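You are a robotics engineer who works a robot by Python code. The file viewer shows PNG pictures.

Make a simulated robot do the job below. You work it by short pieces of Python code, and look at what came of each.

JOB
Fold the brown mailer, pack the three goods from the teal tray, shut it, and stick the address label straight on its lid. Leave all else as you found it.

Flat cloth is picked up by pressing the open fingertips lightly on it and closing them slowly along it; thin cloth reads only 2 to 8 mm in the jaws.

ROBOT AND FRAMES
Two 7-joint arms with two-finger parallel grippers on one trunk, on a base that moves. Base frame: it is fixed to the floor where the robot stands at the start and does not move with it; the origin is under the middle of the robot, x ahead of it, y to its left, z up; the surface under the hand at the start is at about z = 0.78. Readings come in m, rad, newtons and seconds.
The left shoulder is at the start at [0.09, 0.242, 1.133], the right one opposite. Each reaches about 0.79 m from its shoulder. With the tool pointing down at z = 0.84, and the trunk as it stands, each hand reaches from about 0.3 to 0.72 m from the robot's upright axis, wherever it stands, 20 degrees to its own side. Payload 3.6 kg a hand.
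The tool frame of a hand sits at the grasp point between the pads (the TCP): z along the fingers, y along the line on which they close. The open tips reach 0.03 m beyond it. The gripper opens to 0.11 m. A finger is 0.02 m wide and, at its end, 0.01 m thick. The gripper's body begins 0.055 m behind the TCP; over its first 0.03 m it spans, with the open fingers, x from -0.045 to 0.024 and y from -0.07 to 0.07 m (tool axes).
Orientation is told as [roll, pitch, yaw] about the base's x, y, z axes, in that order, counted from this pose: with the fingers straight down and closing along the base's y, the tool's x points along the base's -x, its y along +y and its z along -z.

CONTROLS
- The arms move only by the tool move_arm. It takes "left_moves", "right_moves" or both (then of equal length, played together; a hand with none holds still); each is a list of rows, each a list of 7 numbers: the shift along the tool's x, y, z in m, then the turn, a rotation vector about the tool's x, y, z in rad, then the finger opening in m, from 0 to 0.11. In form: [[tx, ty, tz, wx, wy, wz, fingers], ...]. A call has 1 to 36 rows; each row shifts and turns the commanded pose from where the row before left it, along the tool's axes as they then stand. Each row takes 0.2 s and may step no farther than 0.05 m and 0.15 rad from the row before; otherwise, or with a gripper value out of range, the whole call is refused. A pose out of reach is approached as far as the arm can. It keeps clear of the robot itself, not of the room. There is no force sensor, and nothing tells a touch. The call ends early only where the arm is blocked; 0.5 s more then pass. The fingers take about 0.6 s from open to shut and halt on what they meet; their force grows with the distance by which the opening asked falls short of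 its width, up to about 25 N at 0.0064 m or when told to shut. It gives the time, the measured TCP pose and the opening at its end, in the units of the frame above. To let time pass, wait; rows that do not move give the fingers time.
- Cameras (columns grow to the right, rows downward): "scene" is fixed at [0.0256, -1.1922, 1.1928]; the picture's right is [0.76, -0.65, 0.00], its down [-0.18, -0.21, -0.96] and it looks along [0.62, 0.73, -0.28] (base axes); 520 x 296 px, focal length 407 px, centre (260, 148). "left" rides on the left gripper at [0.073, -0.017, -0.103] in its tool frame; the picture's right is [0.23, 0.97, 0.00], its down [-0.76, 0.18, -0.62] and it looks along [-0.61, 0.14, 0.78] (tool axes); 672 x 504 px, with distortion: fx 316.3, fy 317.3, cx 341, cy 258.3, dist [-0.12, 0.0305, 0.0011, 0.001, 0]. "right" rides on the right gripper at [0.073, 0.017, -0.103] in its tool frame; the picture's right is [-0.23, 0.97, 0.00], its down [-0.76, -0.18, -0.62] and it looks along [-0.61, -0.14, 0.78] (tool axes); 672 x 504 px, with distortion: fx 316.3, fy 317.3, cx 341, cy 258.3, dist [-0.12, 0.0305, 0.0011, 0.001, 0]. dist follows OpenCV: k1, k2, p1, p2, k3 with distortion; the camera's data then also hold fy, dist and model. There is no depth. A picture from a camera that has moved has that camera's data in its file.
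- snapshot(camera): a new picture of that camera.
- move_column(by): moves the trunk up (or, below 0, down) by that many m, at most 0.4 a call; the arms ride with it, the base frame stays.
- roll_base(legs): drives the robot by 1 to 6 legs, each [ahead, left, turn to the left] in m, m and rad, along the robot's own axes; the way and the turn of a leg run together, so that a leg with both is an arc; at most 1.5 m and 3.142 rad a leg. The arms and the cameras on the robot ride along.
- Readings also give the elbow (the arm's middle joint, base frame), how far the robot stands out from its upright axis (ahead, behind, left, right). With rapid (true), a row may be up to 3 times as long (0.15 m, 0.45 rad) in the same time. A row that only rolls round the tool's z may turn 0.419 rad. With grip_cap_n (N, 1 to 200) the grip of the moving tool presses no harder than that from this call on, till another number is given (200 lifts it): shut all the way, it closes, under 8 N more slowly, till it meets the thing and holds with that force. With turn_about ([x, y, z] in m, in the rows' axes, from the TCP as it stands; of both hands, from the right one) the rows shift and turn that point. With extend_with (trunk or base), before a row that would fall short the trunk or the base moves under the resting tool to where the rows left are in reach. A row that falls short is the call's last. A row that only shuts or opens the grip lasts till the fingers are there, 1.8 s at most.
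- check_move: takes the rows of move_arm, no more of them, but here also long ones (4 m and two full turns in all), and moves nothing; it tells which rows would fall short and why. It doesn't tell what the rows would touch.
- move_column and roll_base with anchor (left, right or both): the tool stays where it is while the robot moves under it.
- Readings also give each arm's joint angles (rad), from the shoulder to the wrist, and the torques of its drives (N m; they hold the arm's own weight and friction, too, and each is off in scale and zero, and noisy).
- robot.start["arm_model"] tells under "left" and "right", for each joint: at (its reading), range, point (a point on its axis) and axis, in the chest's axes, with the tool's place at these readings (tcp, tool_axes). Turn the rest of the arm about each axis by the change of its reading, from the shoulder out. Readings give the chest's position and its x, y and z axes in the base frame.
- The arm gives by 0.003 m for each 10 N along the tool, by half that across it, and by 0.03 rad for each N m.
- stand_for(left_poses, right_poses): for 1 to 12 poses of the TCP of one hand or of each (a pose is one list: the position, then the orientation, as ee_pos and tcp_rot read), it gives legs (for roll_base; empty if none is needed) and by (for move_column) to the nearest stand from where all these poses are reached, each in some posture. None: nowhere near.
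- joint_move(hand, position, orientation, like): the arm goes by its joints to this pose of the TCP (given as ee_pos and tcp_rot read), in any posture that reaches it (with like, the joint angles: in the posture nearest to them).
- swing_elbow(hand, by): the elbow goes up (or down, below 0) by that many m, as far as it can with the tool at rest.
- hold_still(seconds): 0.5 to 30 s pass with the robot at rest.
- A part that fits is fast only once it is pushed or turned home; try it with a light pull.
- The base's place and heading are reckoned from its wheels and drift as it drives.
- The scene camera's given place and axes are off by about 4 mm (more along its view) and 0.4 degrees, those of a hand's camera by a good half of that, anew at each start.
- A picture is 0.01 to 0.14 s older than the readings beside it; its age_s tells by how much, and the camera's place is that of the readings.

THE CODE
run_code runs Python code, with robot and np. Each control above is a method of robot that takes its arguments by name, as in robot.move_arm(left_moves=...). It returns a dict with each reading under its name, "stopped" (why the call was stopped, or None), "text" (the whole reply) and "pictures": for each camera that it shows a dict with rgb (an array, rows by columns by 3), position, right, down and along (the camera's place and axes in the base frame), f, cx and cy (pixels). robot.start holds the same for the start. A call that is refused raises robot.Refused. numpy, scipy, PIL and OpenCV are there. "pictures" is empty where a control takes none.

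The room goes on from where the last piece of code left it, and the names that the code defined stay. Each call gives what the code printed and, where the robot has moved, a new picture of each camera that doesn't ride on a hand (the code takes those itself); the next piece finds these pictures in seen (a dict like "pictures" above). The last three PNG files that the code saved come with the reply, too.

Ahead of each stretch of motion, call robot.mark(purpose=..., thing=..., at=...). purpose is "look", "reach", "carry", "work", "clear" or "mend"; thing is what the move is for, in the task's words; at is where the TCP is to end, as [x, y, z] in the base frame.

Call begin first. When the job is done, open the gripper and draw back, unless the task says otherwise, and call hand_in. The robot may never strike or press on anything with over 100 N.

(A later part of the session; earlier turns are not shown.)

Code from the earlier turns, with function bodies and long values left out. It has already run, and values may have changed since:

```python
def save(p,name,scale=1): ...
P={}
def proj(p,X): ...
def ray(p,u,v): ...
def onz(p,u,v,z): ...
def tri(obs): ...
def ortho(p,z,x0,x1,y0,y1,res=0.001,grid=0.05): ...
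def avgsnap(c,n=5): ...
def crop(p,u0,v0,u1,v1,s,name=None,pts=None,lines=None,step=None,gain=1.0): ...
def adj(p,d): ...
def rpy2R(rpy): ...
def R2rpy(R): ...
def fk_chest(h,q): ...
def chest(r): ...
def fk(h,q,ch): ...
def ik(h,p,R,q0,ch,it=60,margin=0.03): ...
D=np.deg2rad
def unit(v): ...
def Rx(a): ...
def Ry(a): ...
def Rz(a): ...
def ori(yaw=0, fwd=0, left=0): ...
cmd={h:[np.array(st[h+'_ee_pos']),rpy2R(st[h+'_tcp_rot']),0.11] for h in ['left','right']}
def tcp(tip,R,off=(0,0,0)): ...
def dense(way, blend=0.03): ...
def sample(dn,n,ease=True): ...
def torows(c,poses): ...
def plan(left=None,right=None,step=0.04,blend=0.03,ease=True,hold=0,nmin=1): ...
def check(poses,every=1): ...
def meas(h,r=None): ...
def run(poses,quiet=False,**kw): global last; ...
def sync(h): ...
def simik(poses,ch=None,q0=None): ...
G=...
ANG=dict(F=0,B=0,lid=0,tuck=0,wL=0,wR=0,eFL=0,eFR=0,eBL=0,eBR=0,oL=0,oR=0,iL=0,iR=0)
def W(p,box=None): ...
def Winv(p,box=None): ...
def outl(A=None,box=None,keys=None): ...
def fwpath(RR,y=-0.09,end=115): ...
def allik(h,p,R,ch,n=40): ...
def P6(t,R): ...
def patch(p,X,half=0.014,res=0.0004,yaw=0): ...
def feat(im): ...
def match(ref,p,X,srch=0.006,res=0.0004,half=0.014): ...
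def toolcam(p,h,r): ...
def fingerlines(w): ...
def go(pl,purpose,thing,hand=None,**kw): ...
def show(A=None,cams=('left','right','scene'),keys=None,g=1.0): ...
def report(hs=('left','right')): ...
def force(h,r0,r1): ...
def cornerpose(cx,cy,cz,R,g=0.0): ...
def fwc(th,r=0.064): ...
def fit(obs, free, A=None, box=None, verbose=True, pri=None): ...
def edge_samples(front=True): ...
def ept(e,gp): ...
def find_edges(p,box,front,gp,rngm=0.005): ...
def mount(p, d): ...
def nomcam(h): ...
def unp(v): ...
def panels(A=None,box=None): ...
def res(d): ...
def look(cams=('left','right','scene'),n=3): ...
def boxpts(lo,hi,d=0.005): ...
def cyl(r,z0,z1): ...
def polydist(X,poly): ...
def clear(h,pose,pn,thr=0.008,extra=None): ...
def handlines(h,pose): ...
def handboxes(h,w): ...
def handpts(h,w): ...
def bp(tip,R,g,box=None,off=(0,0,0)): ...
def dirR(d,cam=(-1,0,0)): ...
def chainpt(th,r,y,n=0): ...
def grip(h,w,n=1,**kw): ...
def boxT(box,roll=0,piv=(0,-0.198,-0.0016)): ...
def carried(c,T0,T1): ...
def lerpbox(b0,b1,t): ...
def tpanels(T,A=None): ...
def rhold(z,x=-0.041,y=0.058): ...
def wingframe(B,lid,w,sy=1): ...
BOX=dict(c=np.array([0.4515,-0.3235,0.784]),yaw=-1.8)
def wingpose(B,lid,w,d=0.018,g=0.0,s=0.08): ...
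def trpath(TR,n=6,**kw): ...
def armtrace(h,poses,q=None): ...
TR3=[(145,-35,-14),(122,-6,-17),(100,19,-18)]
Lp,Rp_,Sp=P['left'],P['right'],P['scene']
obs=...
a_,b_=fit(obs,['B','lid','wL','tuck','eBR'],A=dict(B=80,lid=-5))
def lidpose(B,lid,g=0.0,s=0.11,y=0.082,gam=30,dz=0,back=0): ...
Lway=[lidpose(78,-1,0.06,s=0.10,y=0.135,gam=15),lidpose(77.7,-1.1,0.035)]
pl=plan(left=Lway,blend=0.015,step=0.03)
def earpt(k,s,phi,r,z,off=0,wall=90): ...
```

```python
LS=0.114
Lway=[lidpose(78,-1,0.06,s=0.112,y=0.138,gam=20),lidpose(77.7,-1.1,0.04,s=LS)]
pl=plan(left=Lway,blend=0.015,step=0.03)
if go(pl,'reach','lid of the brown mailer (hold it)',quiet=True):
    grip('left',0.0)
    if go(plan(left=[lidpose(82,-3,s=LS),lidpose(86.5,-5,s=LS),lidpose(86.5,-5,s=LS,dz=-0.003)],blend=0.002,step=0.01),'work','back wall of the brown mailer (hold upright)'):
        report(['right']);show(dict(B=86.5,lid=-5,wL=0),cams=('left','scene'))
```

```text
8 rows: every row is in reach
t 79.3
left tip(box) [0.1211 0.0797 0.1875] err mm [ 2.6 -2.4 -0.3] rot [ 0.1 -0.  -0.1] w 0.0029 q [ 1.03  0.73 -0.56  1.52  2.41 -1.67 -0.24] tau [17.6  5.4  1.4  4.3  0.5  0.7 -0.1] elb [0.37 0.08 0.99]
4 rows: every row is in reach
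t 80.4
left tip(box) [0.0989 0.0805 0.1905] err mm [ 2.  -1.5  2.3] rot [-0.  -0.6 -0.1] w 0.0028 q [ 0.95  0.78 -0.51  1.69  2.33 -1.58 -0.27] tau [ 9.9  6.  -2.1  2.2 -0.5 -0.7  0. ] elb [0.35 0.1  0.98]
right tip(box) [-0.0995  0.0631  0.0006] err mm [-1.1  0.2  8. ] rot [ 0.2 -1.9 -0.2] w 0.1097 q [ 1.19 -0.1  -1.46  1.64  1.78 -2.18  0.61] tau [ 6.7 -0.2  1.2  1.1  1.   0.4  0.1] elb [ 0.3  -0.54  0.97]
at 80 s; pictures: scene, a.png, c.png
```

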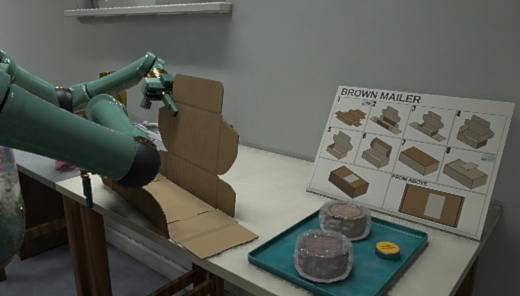

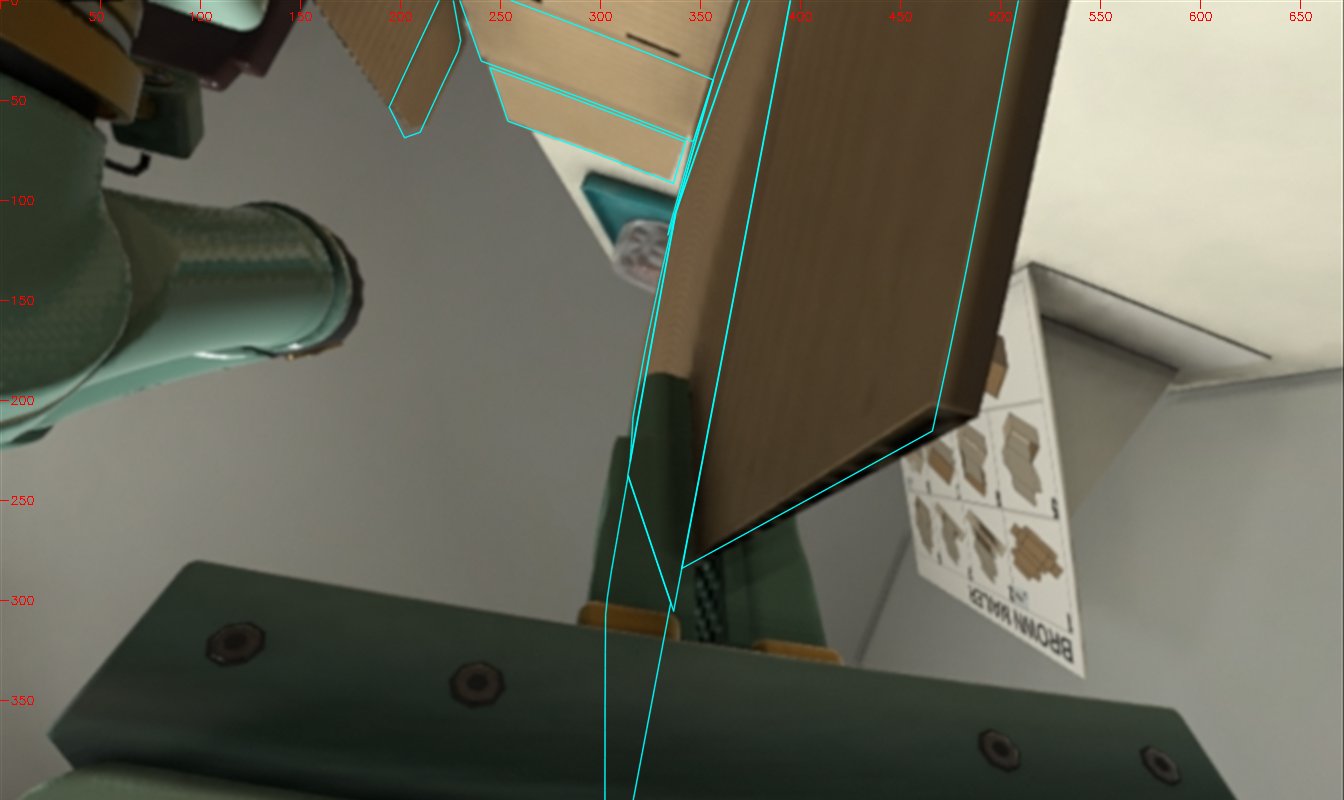

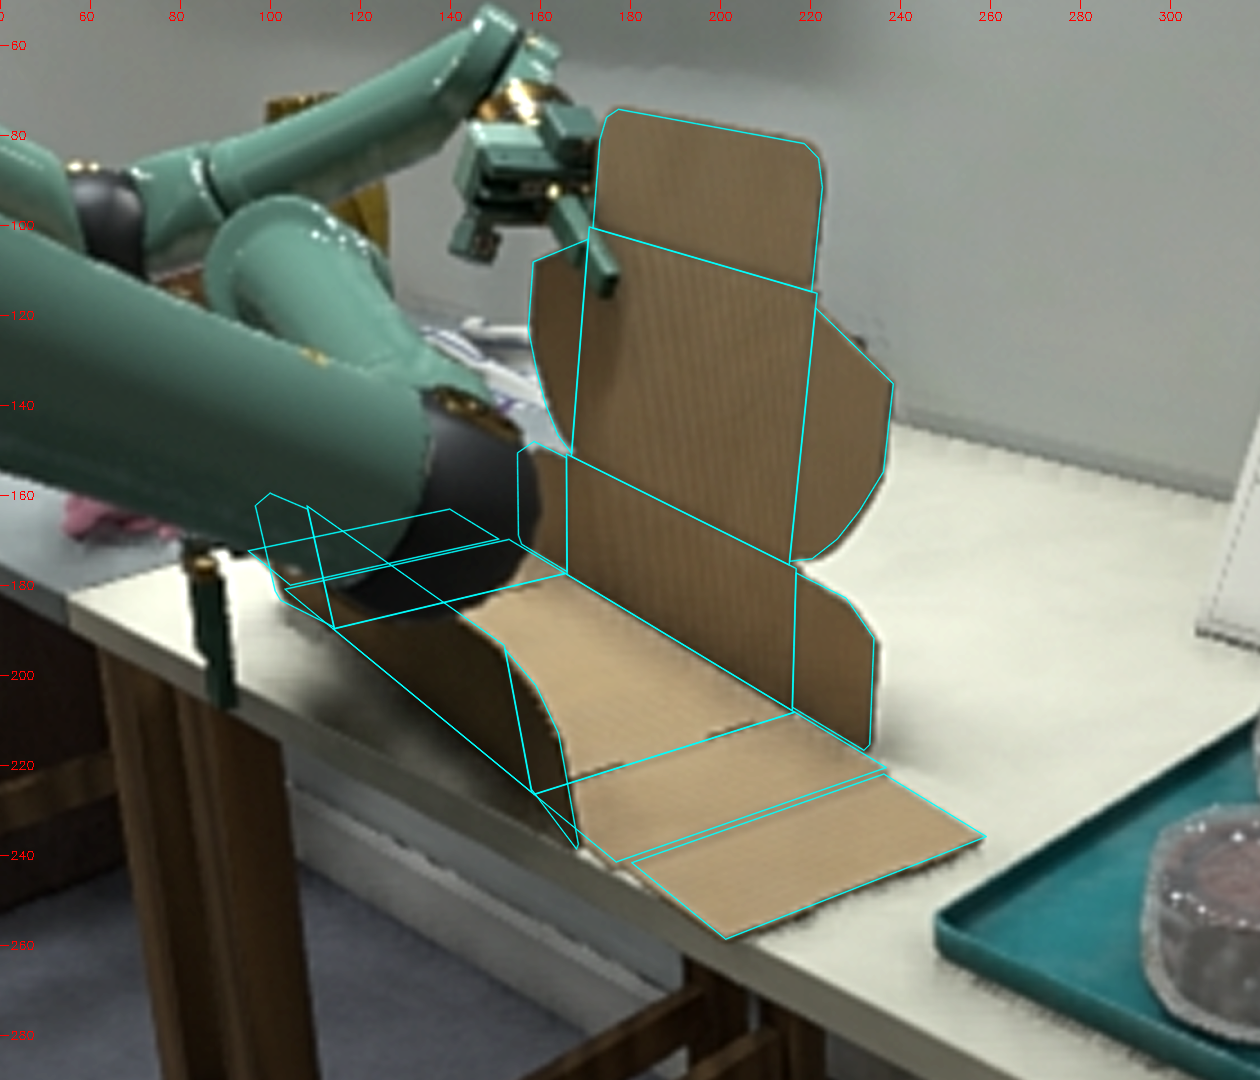

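```python
ANG.update(B=86,lid=-4.5,wL=0)
def quant(pl):
    for h,ps in pl.items():
        g=cmd[h][2];gf=ps[-1][2];out=[]
        for p,R,w in ps:
            if abs(w-gf)<0.0032: w=gf
            if abs(w-g)>=0.0032 or w==gf: g=w
            out.append((p,R,g))
        pl[h]=out
    return pl
def frontear(s,phi,r=0.05,z=0.03,xo=None):
    sy=1 if s=='L' else -1
    c=earpt('F',s,phi,r,z,0,wall=88);m=np.array([np.cos(D(phi)),-sy*np.sin(D(phi)),0])
    sup=max(m[0]*0.0148,0)+abs(m[1])*0.01+0.0013
    xm=0.0148 if m[0]>0.2 else 0
    pad=c-m*sup
    xo=min(pad[0],-0.090) if xo is None else xo
    w=pad[0]-xo
    return bp([pad[0]-w/2,pad[1],z],ori(-90*sy),w)
Rq=ori(90)
way=[rhold(0.02),bp([-0.098,-0.02,0.07],Rq,0.08),bp([-0.108,-0.12,0.105],Rq,0.03),bp([-0.118,-0.175,0.085],Rq,0.0),bp([-0.117,-0.18,0.035],Rq,0.0)]
pl=quant(plan(right=way,blend=0.015,step=0.035))
print([clear('right',q,panels(),0.006) for q in pl['right']])
arc=[frontear('R',ph) for ph in (-5,10,25,40,55,70,85,100,115)]+[frontear('R',130,0.048,xo=-0.086),frontear('R',143,0.047,xo=-0.082),frontear('R',155,0.047,xo=-0.079)]
for q,ph in zip(arc,(-5,10,25,40,55,70,85,100,115,130,143,155)): print(ph,Winv(q[0]).round(4),round(q[2],4),clear('right',q,panels(dict(eFR=ph,F=86)),0.005))
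if go(pl,'reach','front right ear of the brown mailer'): show({},cams=('right','scene'))
```

```text
[{}, {}, {}, {}, {}, {}, {}, {}, {}, {}, {}]
-5 [-0.0973 -0.1795  0.06  ] 0.0 {'fM-eFR': 0}
10 [-0.0874 -0.1835  0.06  ] 0.0053 {'fM-eFR': 0}
25 [-0.081  -0.1845  0.06  ] 0.0179 {'fM-eFR': 0}
40 [-0.0743 -0.1818  0.06  ] 0.0315 {'fM-eFR': 1}
55 [-0.0677 -0.1746  0.06  ] 0.0446 {'fM-eFR': 0}
70 [-0.0622 -0.1631  0.06  ] 0.0555 {'fM-eFR': 0}
85 [-0.0587 -0.1481  0.06  ] 0.0626 {'fM-eFR': 1}
100 [-0.0575 -0.1335  0.06  ] 0.0651 {'fM-eFR': 1}
115 [-0.0582 -0.1195  0.06  ] 0.0636 {'fM-eFR': 2}
130 [-0.0598 -0.1072  0.06  ] 0.0525 {'fM-eFR': 2}
143 [-0.062  -0.0981  0.06  ] 0.0401 {'fP-F': 2, 'fM-eFR': 2}
155 [-0.0651 -0.0909  0.06  ] 0.0278 {'fP-F': 0, 'fM-eFR': 2}
11 rows: every row is in reach
t 83.7
right tip(box) [-0.1175 -0.1799  0.0359] err mm [-0.4  0.1  0.9] rot [-0.1  0.1 -0.2] w 0.0 q [ 1.14  0.68 -1.24  2.24  1.94 -2.25  0.49] tau [11.7  1.6  5.1  2.4  0.  -0.1  0.1] elb [ 0.21 -0.76  0.99]
at 84 s; pictures: scene, b.png, c.png
```

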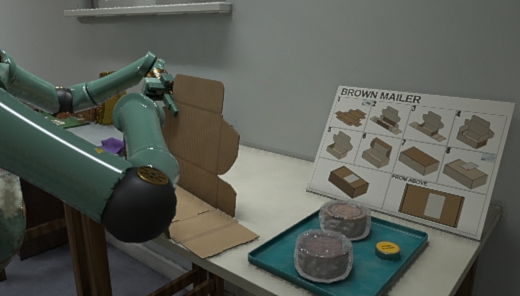

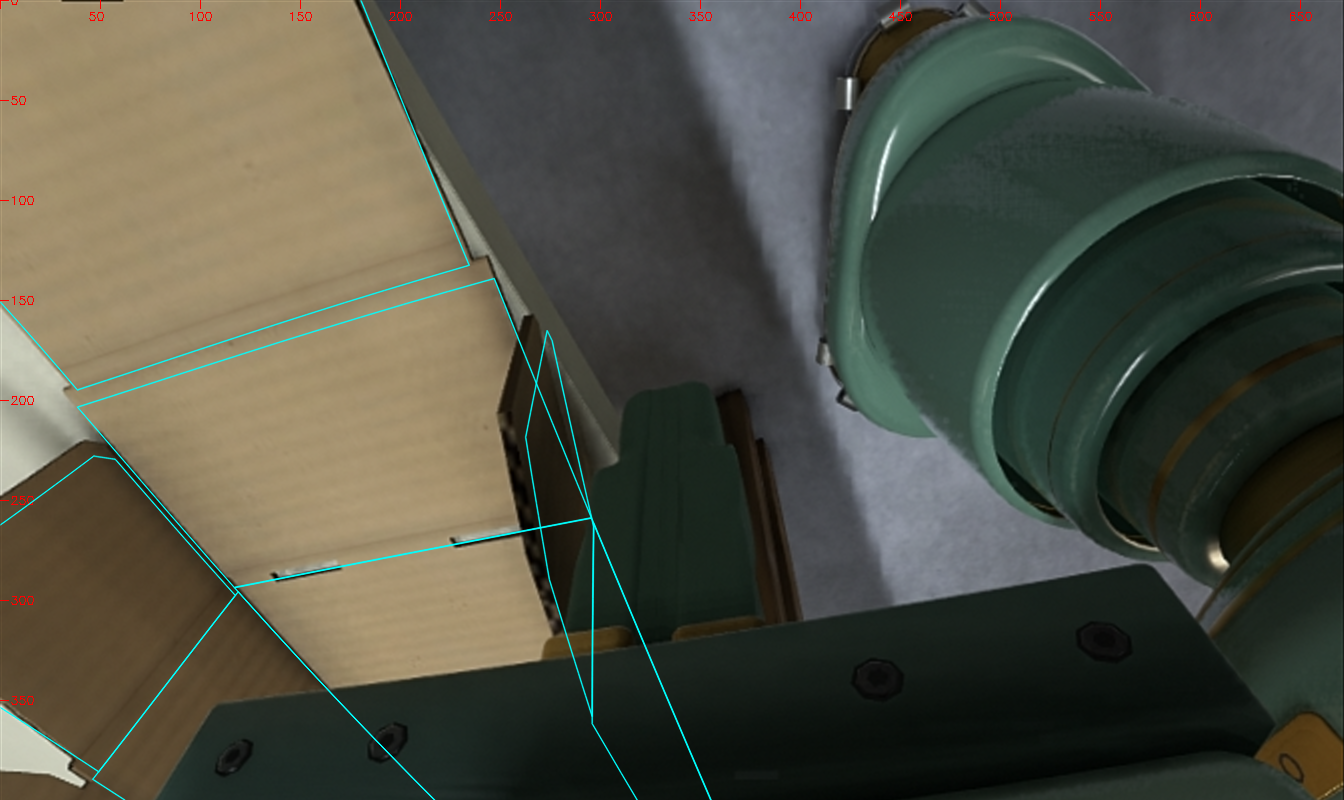

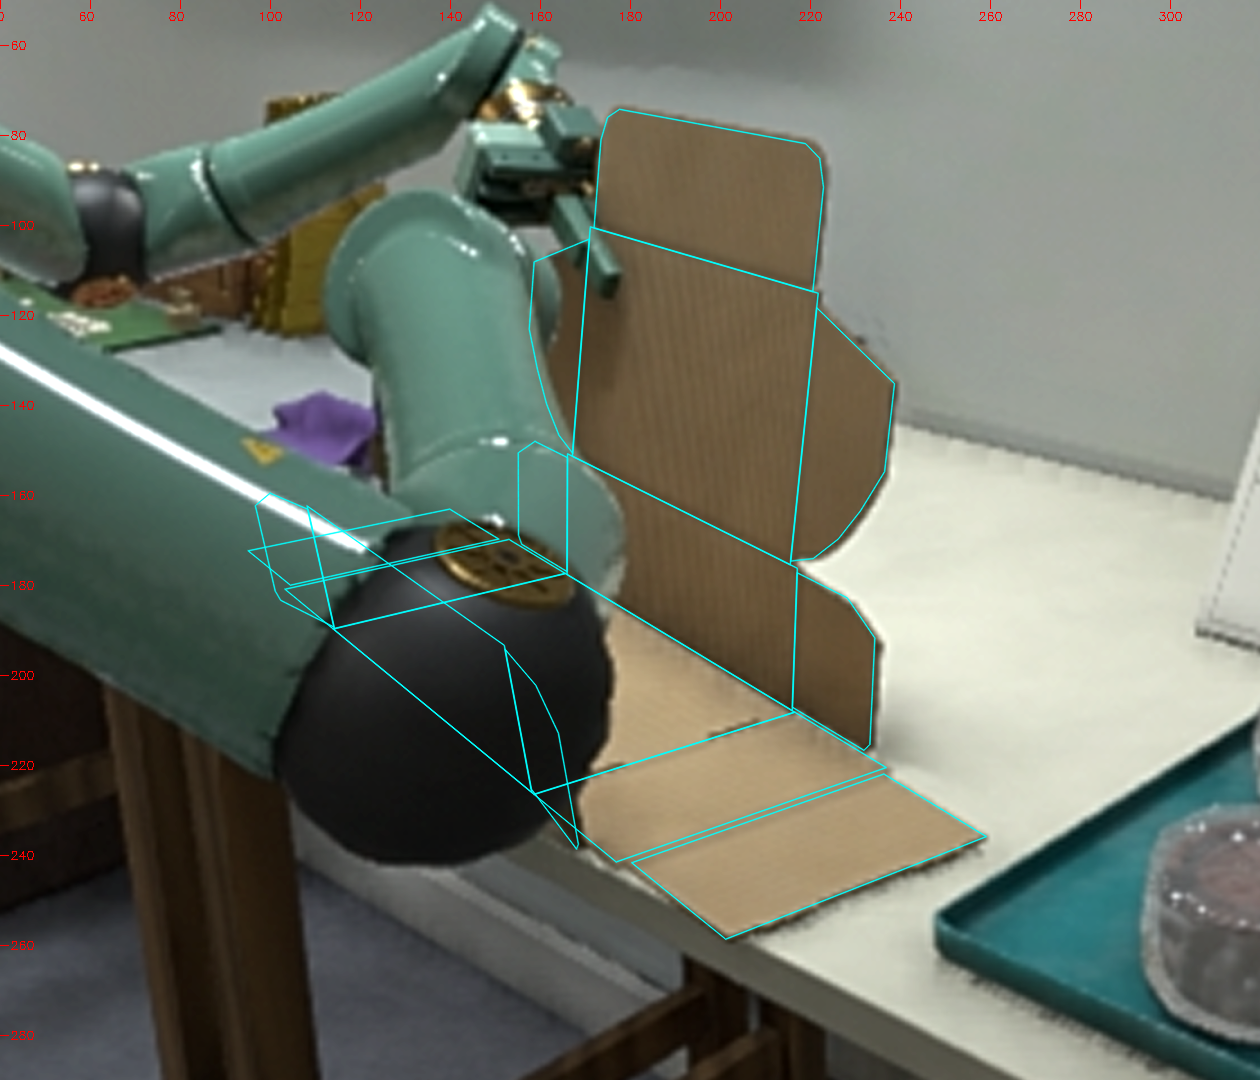

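```python
Rp_=P['right']
a_,b_=fit([(Rp_,(0.0543,-0.129,0),136.5,288.5),(Rp_,(-0.0237,-0.129,0),226,271),(Rp_,('oR',2),32,194.5),(Rp_,('oR',1),243,128.5)],['x','y','yaw'])
BOX=dict(c=(b_['c']*0.8+BOX['c']*0.2),yaw=(b_['yaw']+BOX['yaw'])/2)
arc=[frontear('R',ph) for ph in (-5,10,25,40,55,70,85,100,115)]+[frontear('R',130,0.048,xo=-0.086),frontear('R',143,0.047,xo=-0.082),frontear('R',154,0.047,xo=-0.079)]
pl=quant(plan(right=arc,blend=0.003,step=0.011))
print([round(q[2],3) for q in pl['right']])
if go(pl,'work','front right ear of the brown mailer',grip_cap_n=9):
    report(['left']);show(dict(eFR=154,F=88),cams=('right','left'))
```

```text
c [ 0.4519 -0.3294  0.784 ] yaw -2.01 {} res [[0.1, -0.4], [0.2, -0.3], [-0.5, 0.5], [0.2, 0.1]]
[0.0, 0.0, 0.003, 0.019, 0.038, 0.05, 0.058, 0.063, 0.063, 0.063, 0.063, 0.048, 0.036, 0.029]
14 rows: every row is in reach
t 87.1
right tip(box) [-0.0639 -0.0917  0.0303] err mm [ 0.8 -0.1  0.3] rot [-0.2  0.1  0. ] w 0.0416 q [ 1.23  0.36 -1.31  1.95  1.92 -2.25  0.52] tau [13.4  0.4  5.6  2.9  0.  -0.2  0.1] elb [ 0.27 -0.68  0.99]
left tip(box) [0.0986 0.0862 0.1876] err mm [ 1.9 -0.8 -0.5] rot [ 0.3 -1.4  0.3] w 0.0062 q [ 0.93  0.78 -0.5   1.7   2.31 -1.57 -0.28] tau [12.8  4.7 -1.   3.3  0.8  0.   0.3] elb [0.35 0.1  0.98]
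at 88 s; pictures: scene, a.png, b.png
```

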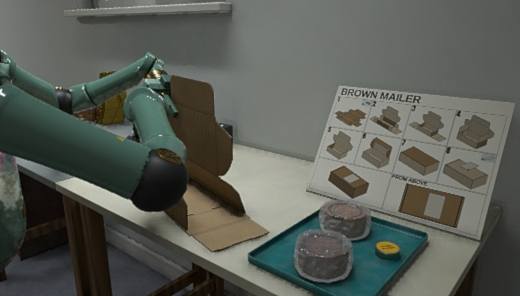

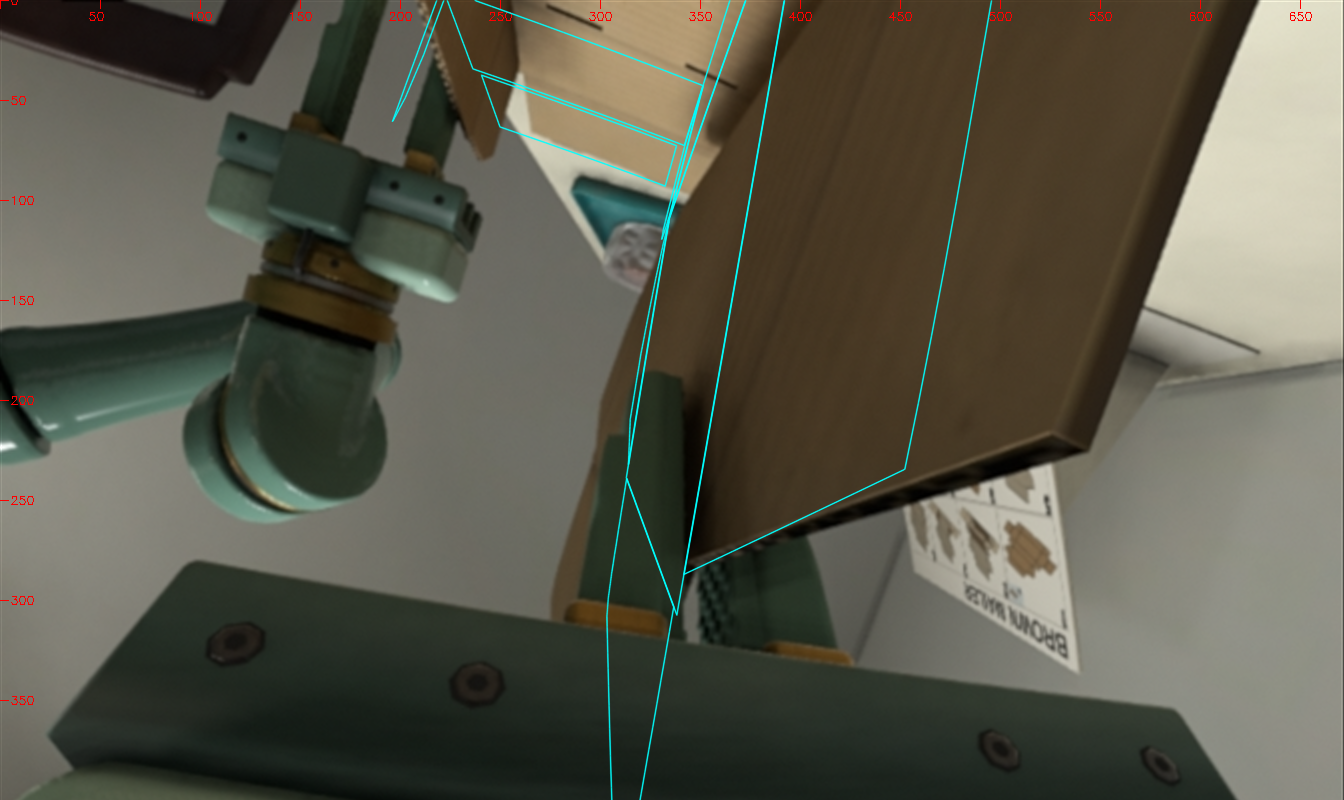

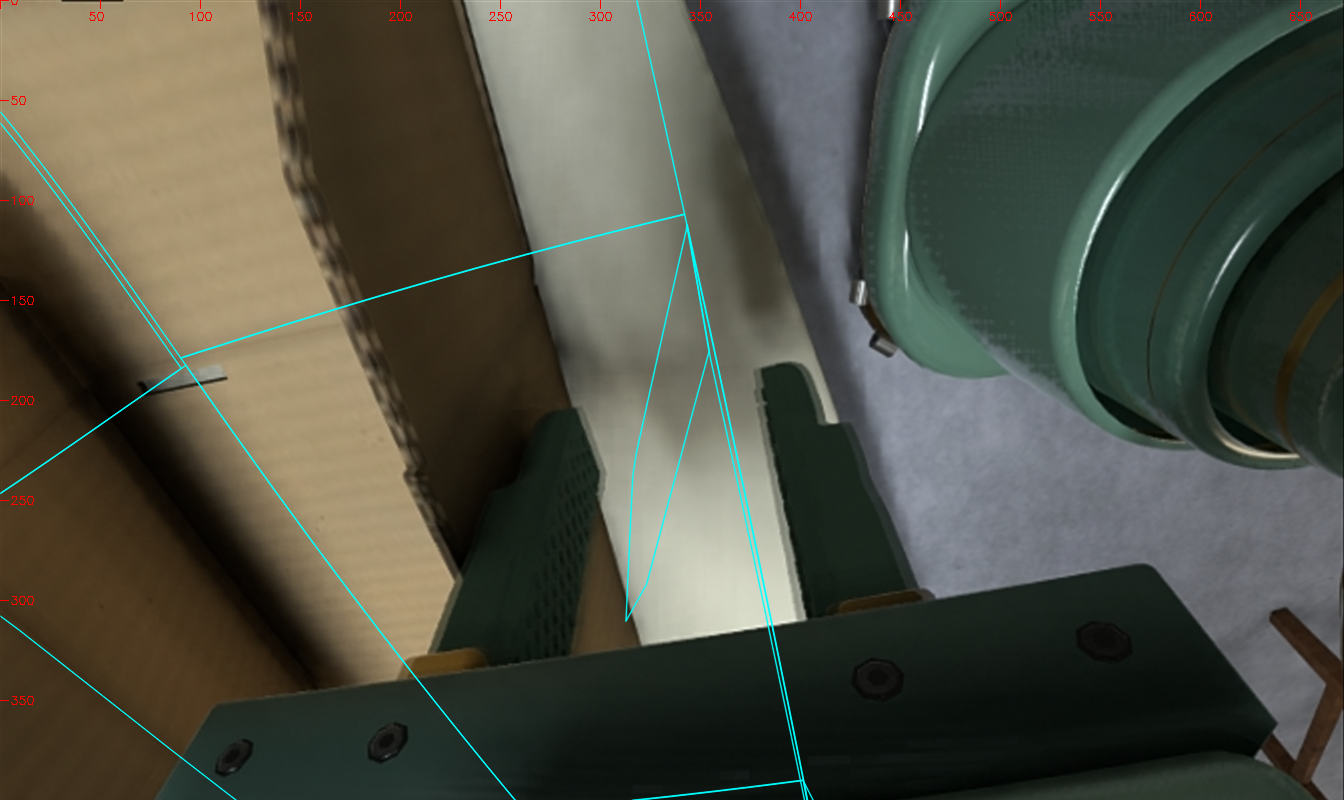

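```python
look();Rp_,Sp=P['right'],P['scene']
crop(Sp,140,60,300,270,6,'c.png',gain=1.4)
crop(Rp_,0,0,400,400,3,'b.png',gain=1.5)
obs=[(Rp_,(0.0543,-0.129,0),70,194),(Rp_,(0.0237,-0.129,0),113,186),(Sp,('iR',1),212,250.5),(Sp,('iR',2),269,232)]
a_,b_=fit(obs,['x','y','yaw'])
```

```text
c [ 0.5025 -0.3249  0.784 ] yaw -6.43 {} res [[0.7, 0.5], [-0.7, -0.1], [-0.7, 1.8], [1.1, 0.8]]
at 88 s; pictures: c.png, b.png
```

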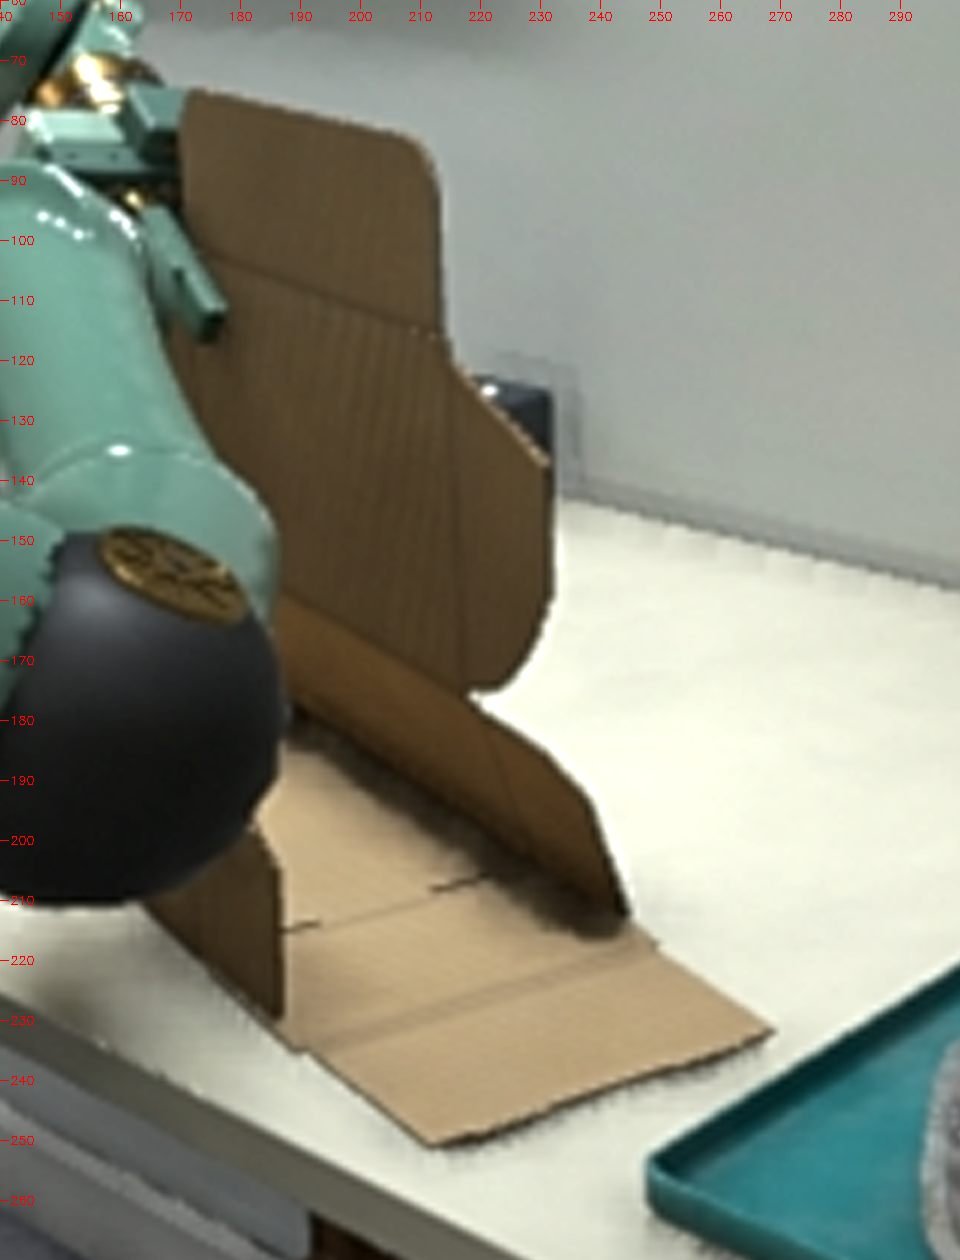

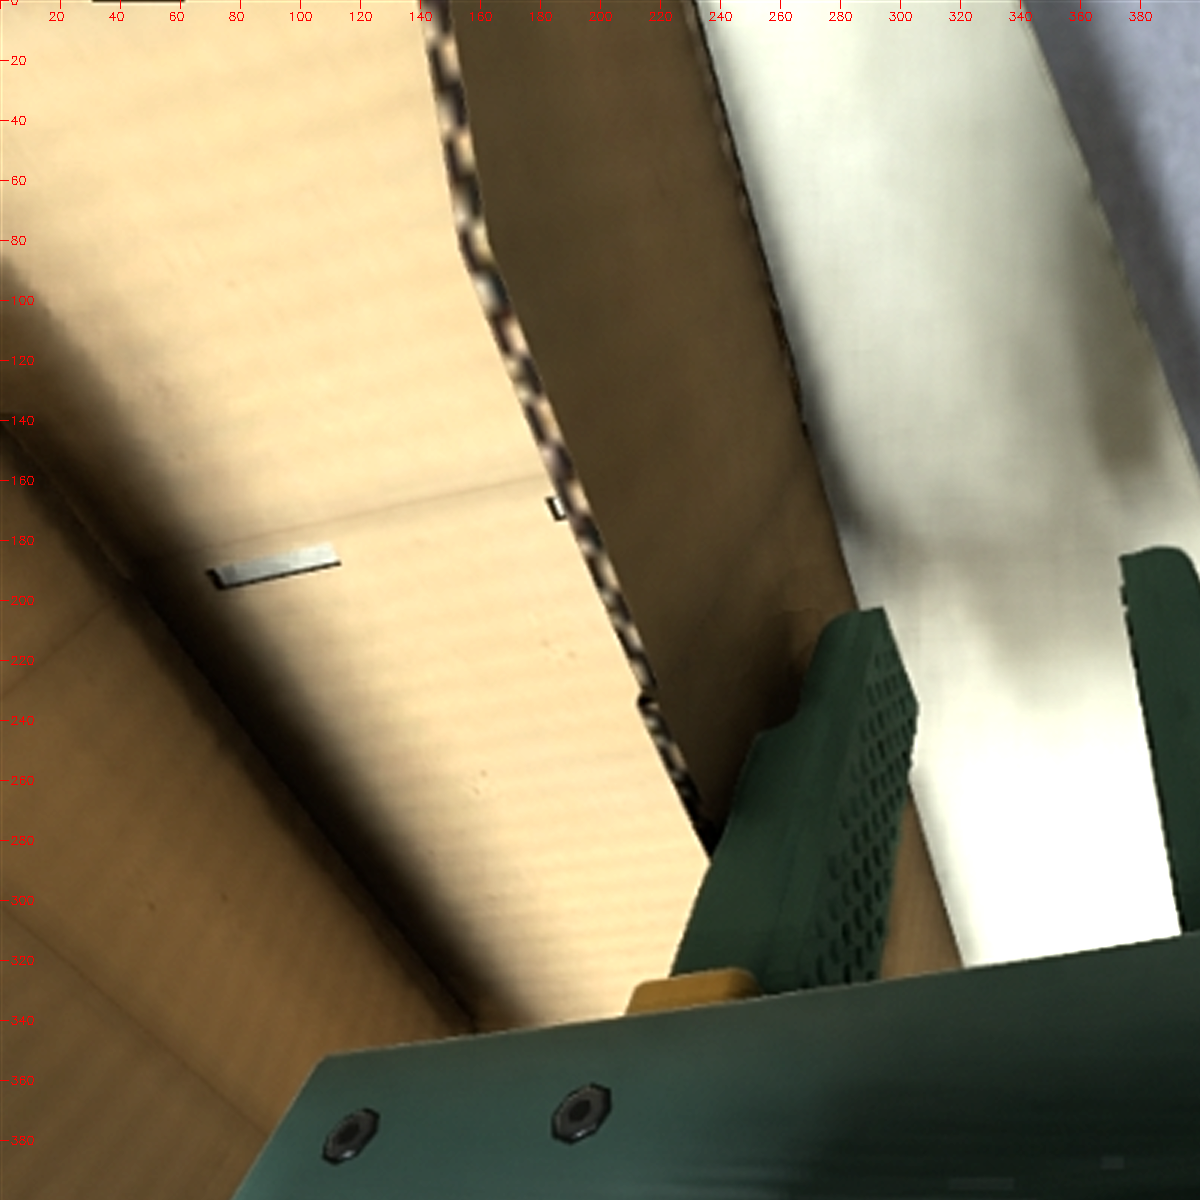

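```python
import inspect
print(BOX, ANG, b_)
report('lr') if False else None
for h in ('left','right'):
    try:
        print(h, cmd[h][0].round(4), np.round(cmd[h][1],3).tolist(), cmd[h][2])
    except Exception as e:
        print(e, list(cmd.keys()))
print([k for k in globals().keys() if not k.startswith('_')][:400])
```

```text
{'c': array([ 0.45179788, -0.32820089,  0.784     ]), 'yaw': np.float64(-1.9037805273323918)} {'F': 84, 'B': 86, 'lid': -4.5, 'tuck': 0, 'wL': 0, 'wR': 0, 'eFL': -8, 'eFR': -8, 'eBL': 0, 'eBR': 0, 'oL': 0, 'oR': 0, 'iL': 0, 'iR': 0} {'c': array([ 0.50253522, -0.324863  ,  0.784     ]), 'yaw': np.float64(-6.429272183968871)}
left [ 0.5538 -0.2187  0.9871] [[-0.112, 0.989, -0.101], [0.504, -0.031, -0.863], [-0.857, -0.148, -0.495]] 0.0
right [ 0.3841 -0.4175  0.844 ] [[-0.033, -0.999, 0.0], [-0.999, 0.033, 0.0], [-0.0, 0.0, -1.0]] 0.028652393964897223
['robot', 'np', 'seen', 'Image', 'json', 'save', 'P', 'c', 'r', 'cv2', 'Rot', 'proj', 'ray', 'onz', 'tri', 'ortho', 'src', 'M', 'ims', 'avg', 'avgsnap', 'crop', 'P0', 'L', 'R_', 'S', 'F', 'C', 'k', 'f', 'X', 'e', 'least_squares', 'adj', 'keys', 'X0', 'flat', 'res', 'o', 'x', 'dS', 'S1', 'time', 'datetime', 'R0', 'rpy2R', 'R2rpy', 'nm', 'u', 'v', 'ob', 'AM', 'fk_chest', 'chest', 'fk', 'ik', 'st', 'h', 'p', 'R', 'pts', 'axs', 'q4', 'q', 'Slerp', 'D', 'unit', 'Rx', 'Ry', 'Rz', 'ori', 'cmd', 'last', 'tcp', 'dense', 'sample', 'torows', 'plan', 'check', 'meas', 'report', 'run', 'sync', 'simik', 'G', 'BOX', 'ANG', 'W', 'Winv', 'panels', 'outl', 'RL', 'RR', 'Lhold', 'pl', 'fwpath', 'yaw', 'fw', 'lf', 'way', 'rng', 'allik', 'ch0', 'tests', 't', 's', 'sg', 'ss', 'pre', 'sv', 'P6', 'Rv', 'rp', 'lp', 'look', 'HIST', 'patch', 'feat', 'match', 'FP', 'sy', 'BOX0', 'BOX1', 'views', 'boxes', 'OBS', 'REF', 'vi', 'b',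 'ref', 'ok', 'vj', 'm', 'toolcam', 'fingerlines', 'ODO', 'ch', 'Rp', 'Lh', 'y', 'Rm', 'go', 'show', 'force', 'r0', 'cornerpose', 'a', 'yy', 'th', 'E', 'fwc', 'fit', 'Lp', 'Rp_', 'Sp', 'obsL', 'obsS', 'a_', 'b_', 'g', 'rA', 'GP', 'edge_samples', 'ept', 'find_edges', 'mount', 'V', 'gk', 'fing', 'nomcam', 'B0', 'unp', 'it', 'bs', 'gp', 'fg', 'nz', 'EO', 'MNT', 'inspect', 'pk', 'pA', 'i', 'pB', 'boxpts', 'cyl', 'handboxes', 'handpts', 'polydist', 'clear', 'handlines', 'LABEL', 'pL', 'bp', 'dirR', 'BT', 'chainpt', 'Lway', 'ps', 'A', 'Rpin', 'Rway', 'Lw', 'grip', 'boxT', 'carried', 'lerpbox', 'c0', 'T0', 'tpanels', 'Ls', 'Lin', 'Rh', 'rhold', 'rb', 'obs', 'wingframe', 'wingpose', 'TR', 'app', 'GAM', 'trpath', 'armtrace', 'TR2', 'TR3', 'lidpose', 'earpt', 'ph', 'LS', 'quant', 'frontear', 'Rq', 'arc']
at 88 s; pictures: none, as the robot has not moved
```

```python
BOX=dict(b_); 
look(('scene','left','right'))
show(ANG,('scene','left','right'))
```

```text
at 88 s; pictures: a.png, b.png, c.png
```

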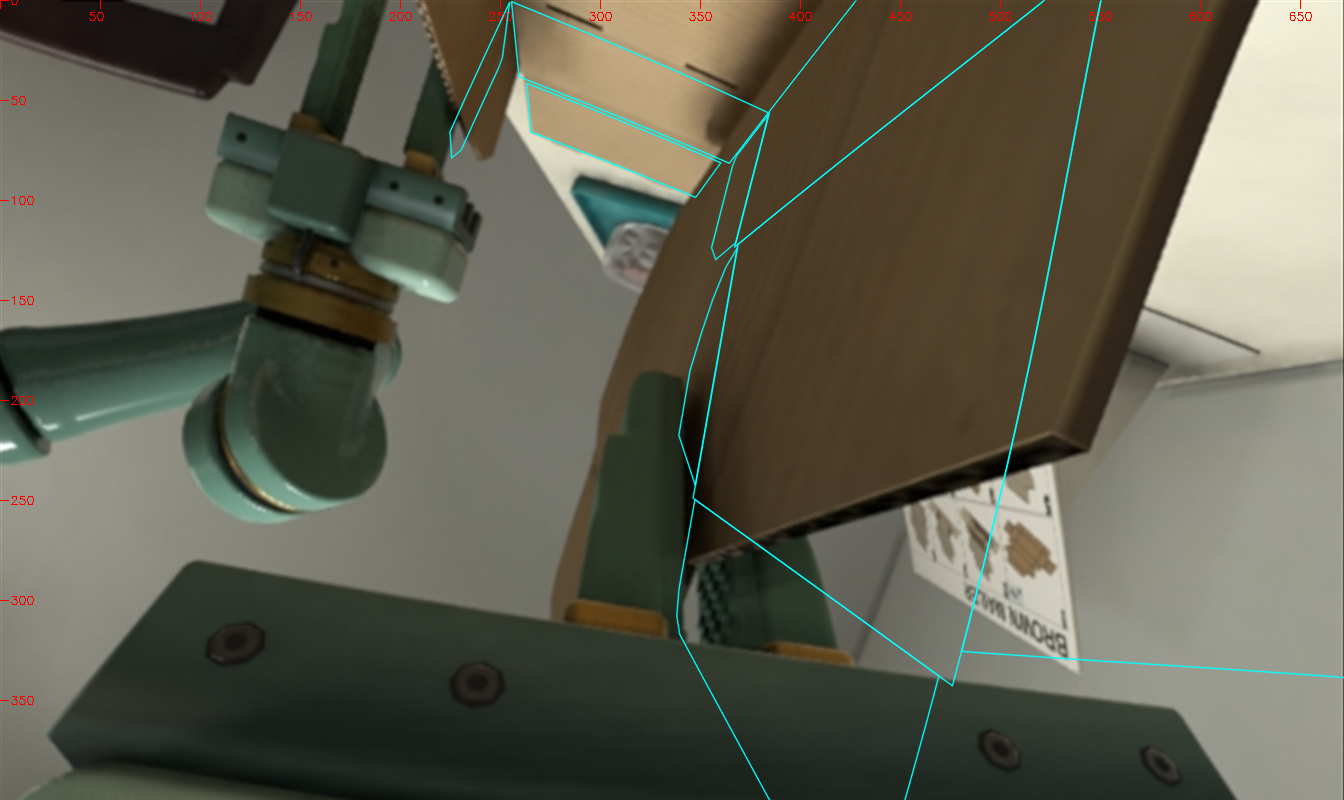

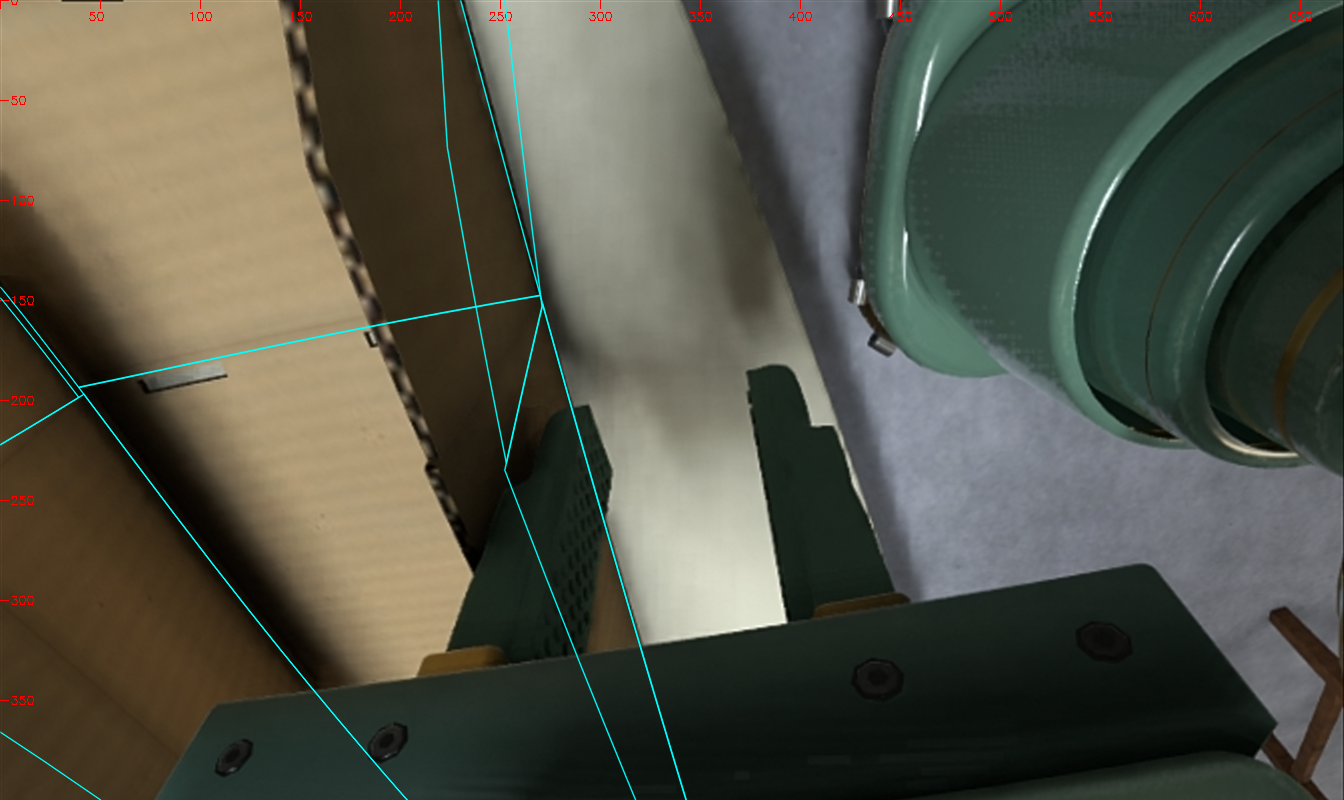

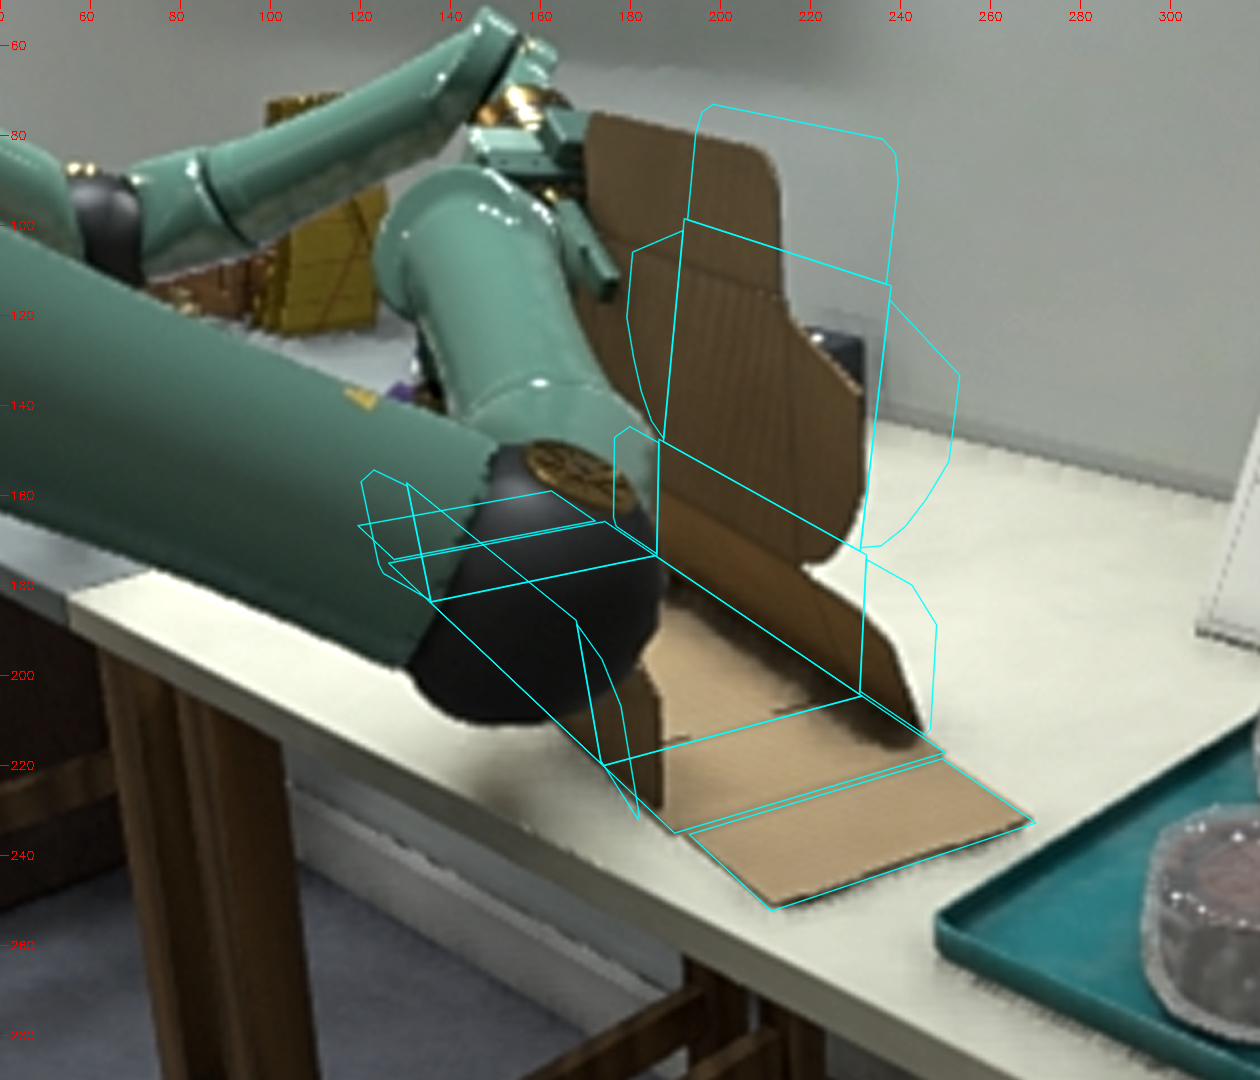

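```python
BOLD=dict(c=np.array([0.45179788,-0.32820089,0.784]),yaw=-1.9037805)
BOX=dict(c=np.array([0.452,-0.326,0.784]),yaw=-4.0)
pR,RRr,gR=cmd['right']
w1=(pR+[-0.062,-0.005,0.0],RRr,0.024)
w2=(pR+[-0.066,-0.03,0.06],RRr,0.024)
w3=bp([-0.088,-0.186,0.105],ori(90),0.024)
Lt=lidpose(86,-12,s=LS,dz=0.0005)
print(Lt[0],cmd['left'][0])
pl=quant(plan(right=[w1,w2,w3],left=[Lt],step=0.02,blend=0.015))
for i,(p,R,g) in enumerate(pl['right']): print(i,Winv(p+0.03*R[:,2]).round(3),round(g,3))
go(pl,'mend','brown mailer pushed out of place',hand='right',grip_cap_n=200)
show(dict(F=84,B=86,lid=-12))
```

```text
[ 0.57538719 -0.22638363  0.98700788] [ 0.55379423 -0.21868066  0.98713383]
0 [-0.071 -0.097  0.03 ] 0.029
1 [-0.091 -0.1    0.03 ] 0.024
2 [-0.111 -0.104  0.03 ] 0.024
3 [-0.122 -0.109  0.038] 0.024
4 [-0.124 -0.116  0.056] 0.024
5 [-0.125 -0.124  0.075] 0.024
6 [-0.122 -0.134  0.089] 0.024
7 [-0.112 -0.15   0.095] 0.024
8 [-0.101 -0.166  0.1  ] 0.024
9 [-0.092 -0.179  0.103] 0.024
10 [-0.088 -0.186  0.105] 0.024
11 rows: every row is in reach
t 90.9
left tip(box) [0.113  0.0807 0.1878] err mm [ 0.6 -1.3 -0.7] rot [ 0.1 -0.5  0.4] w 0.0025 q [ 1.06  0.71 -0.59  1.5   2.45 -1.7  -0.22] tau [18.3  5.   1.5  4.1  0.8  0.6 -0.1] elb [0.38 0.08 0.99]
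right tip(box) [-0.0866 -0.1861  0.1044] err mm [ 1.4 -0.3 -0.6] rot [ 0.1 -0.1  0.3] w 0.0241 q [ 1.39  0.68 -1.24  2.21  2.21 -2.28  0.57] tau [12.6  1.2  5.7  1.4  0.  -0.1  0.1] elb [ 0.23 -0.76  1.05]
at 91 s; pictures: scene, a.png, b.png, c.png
```

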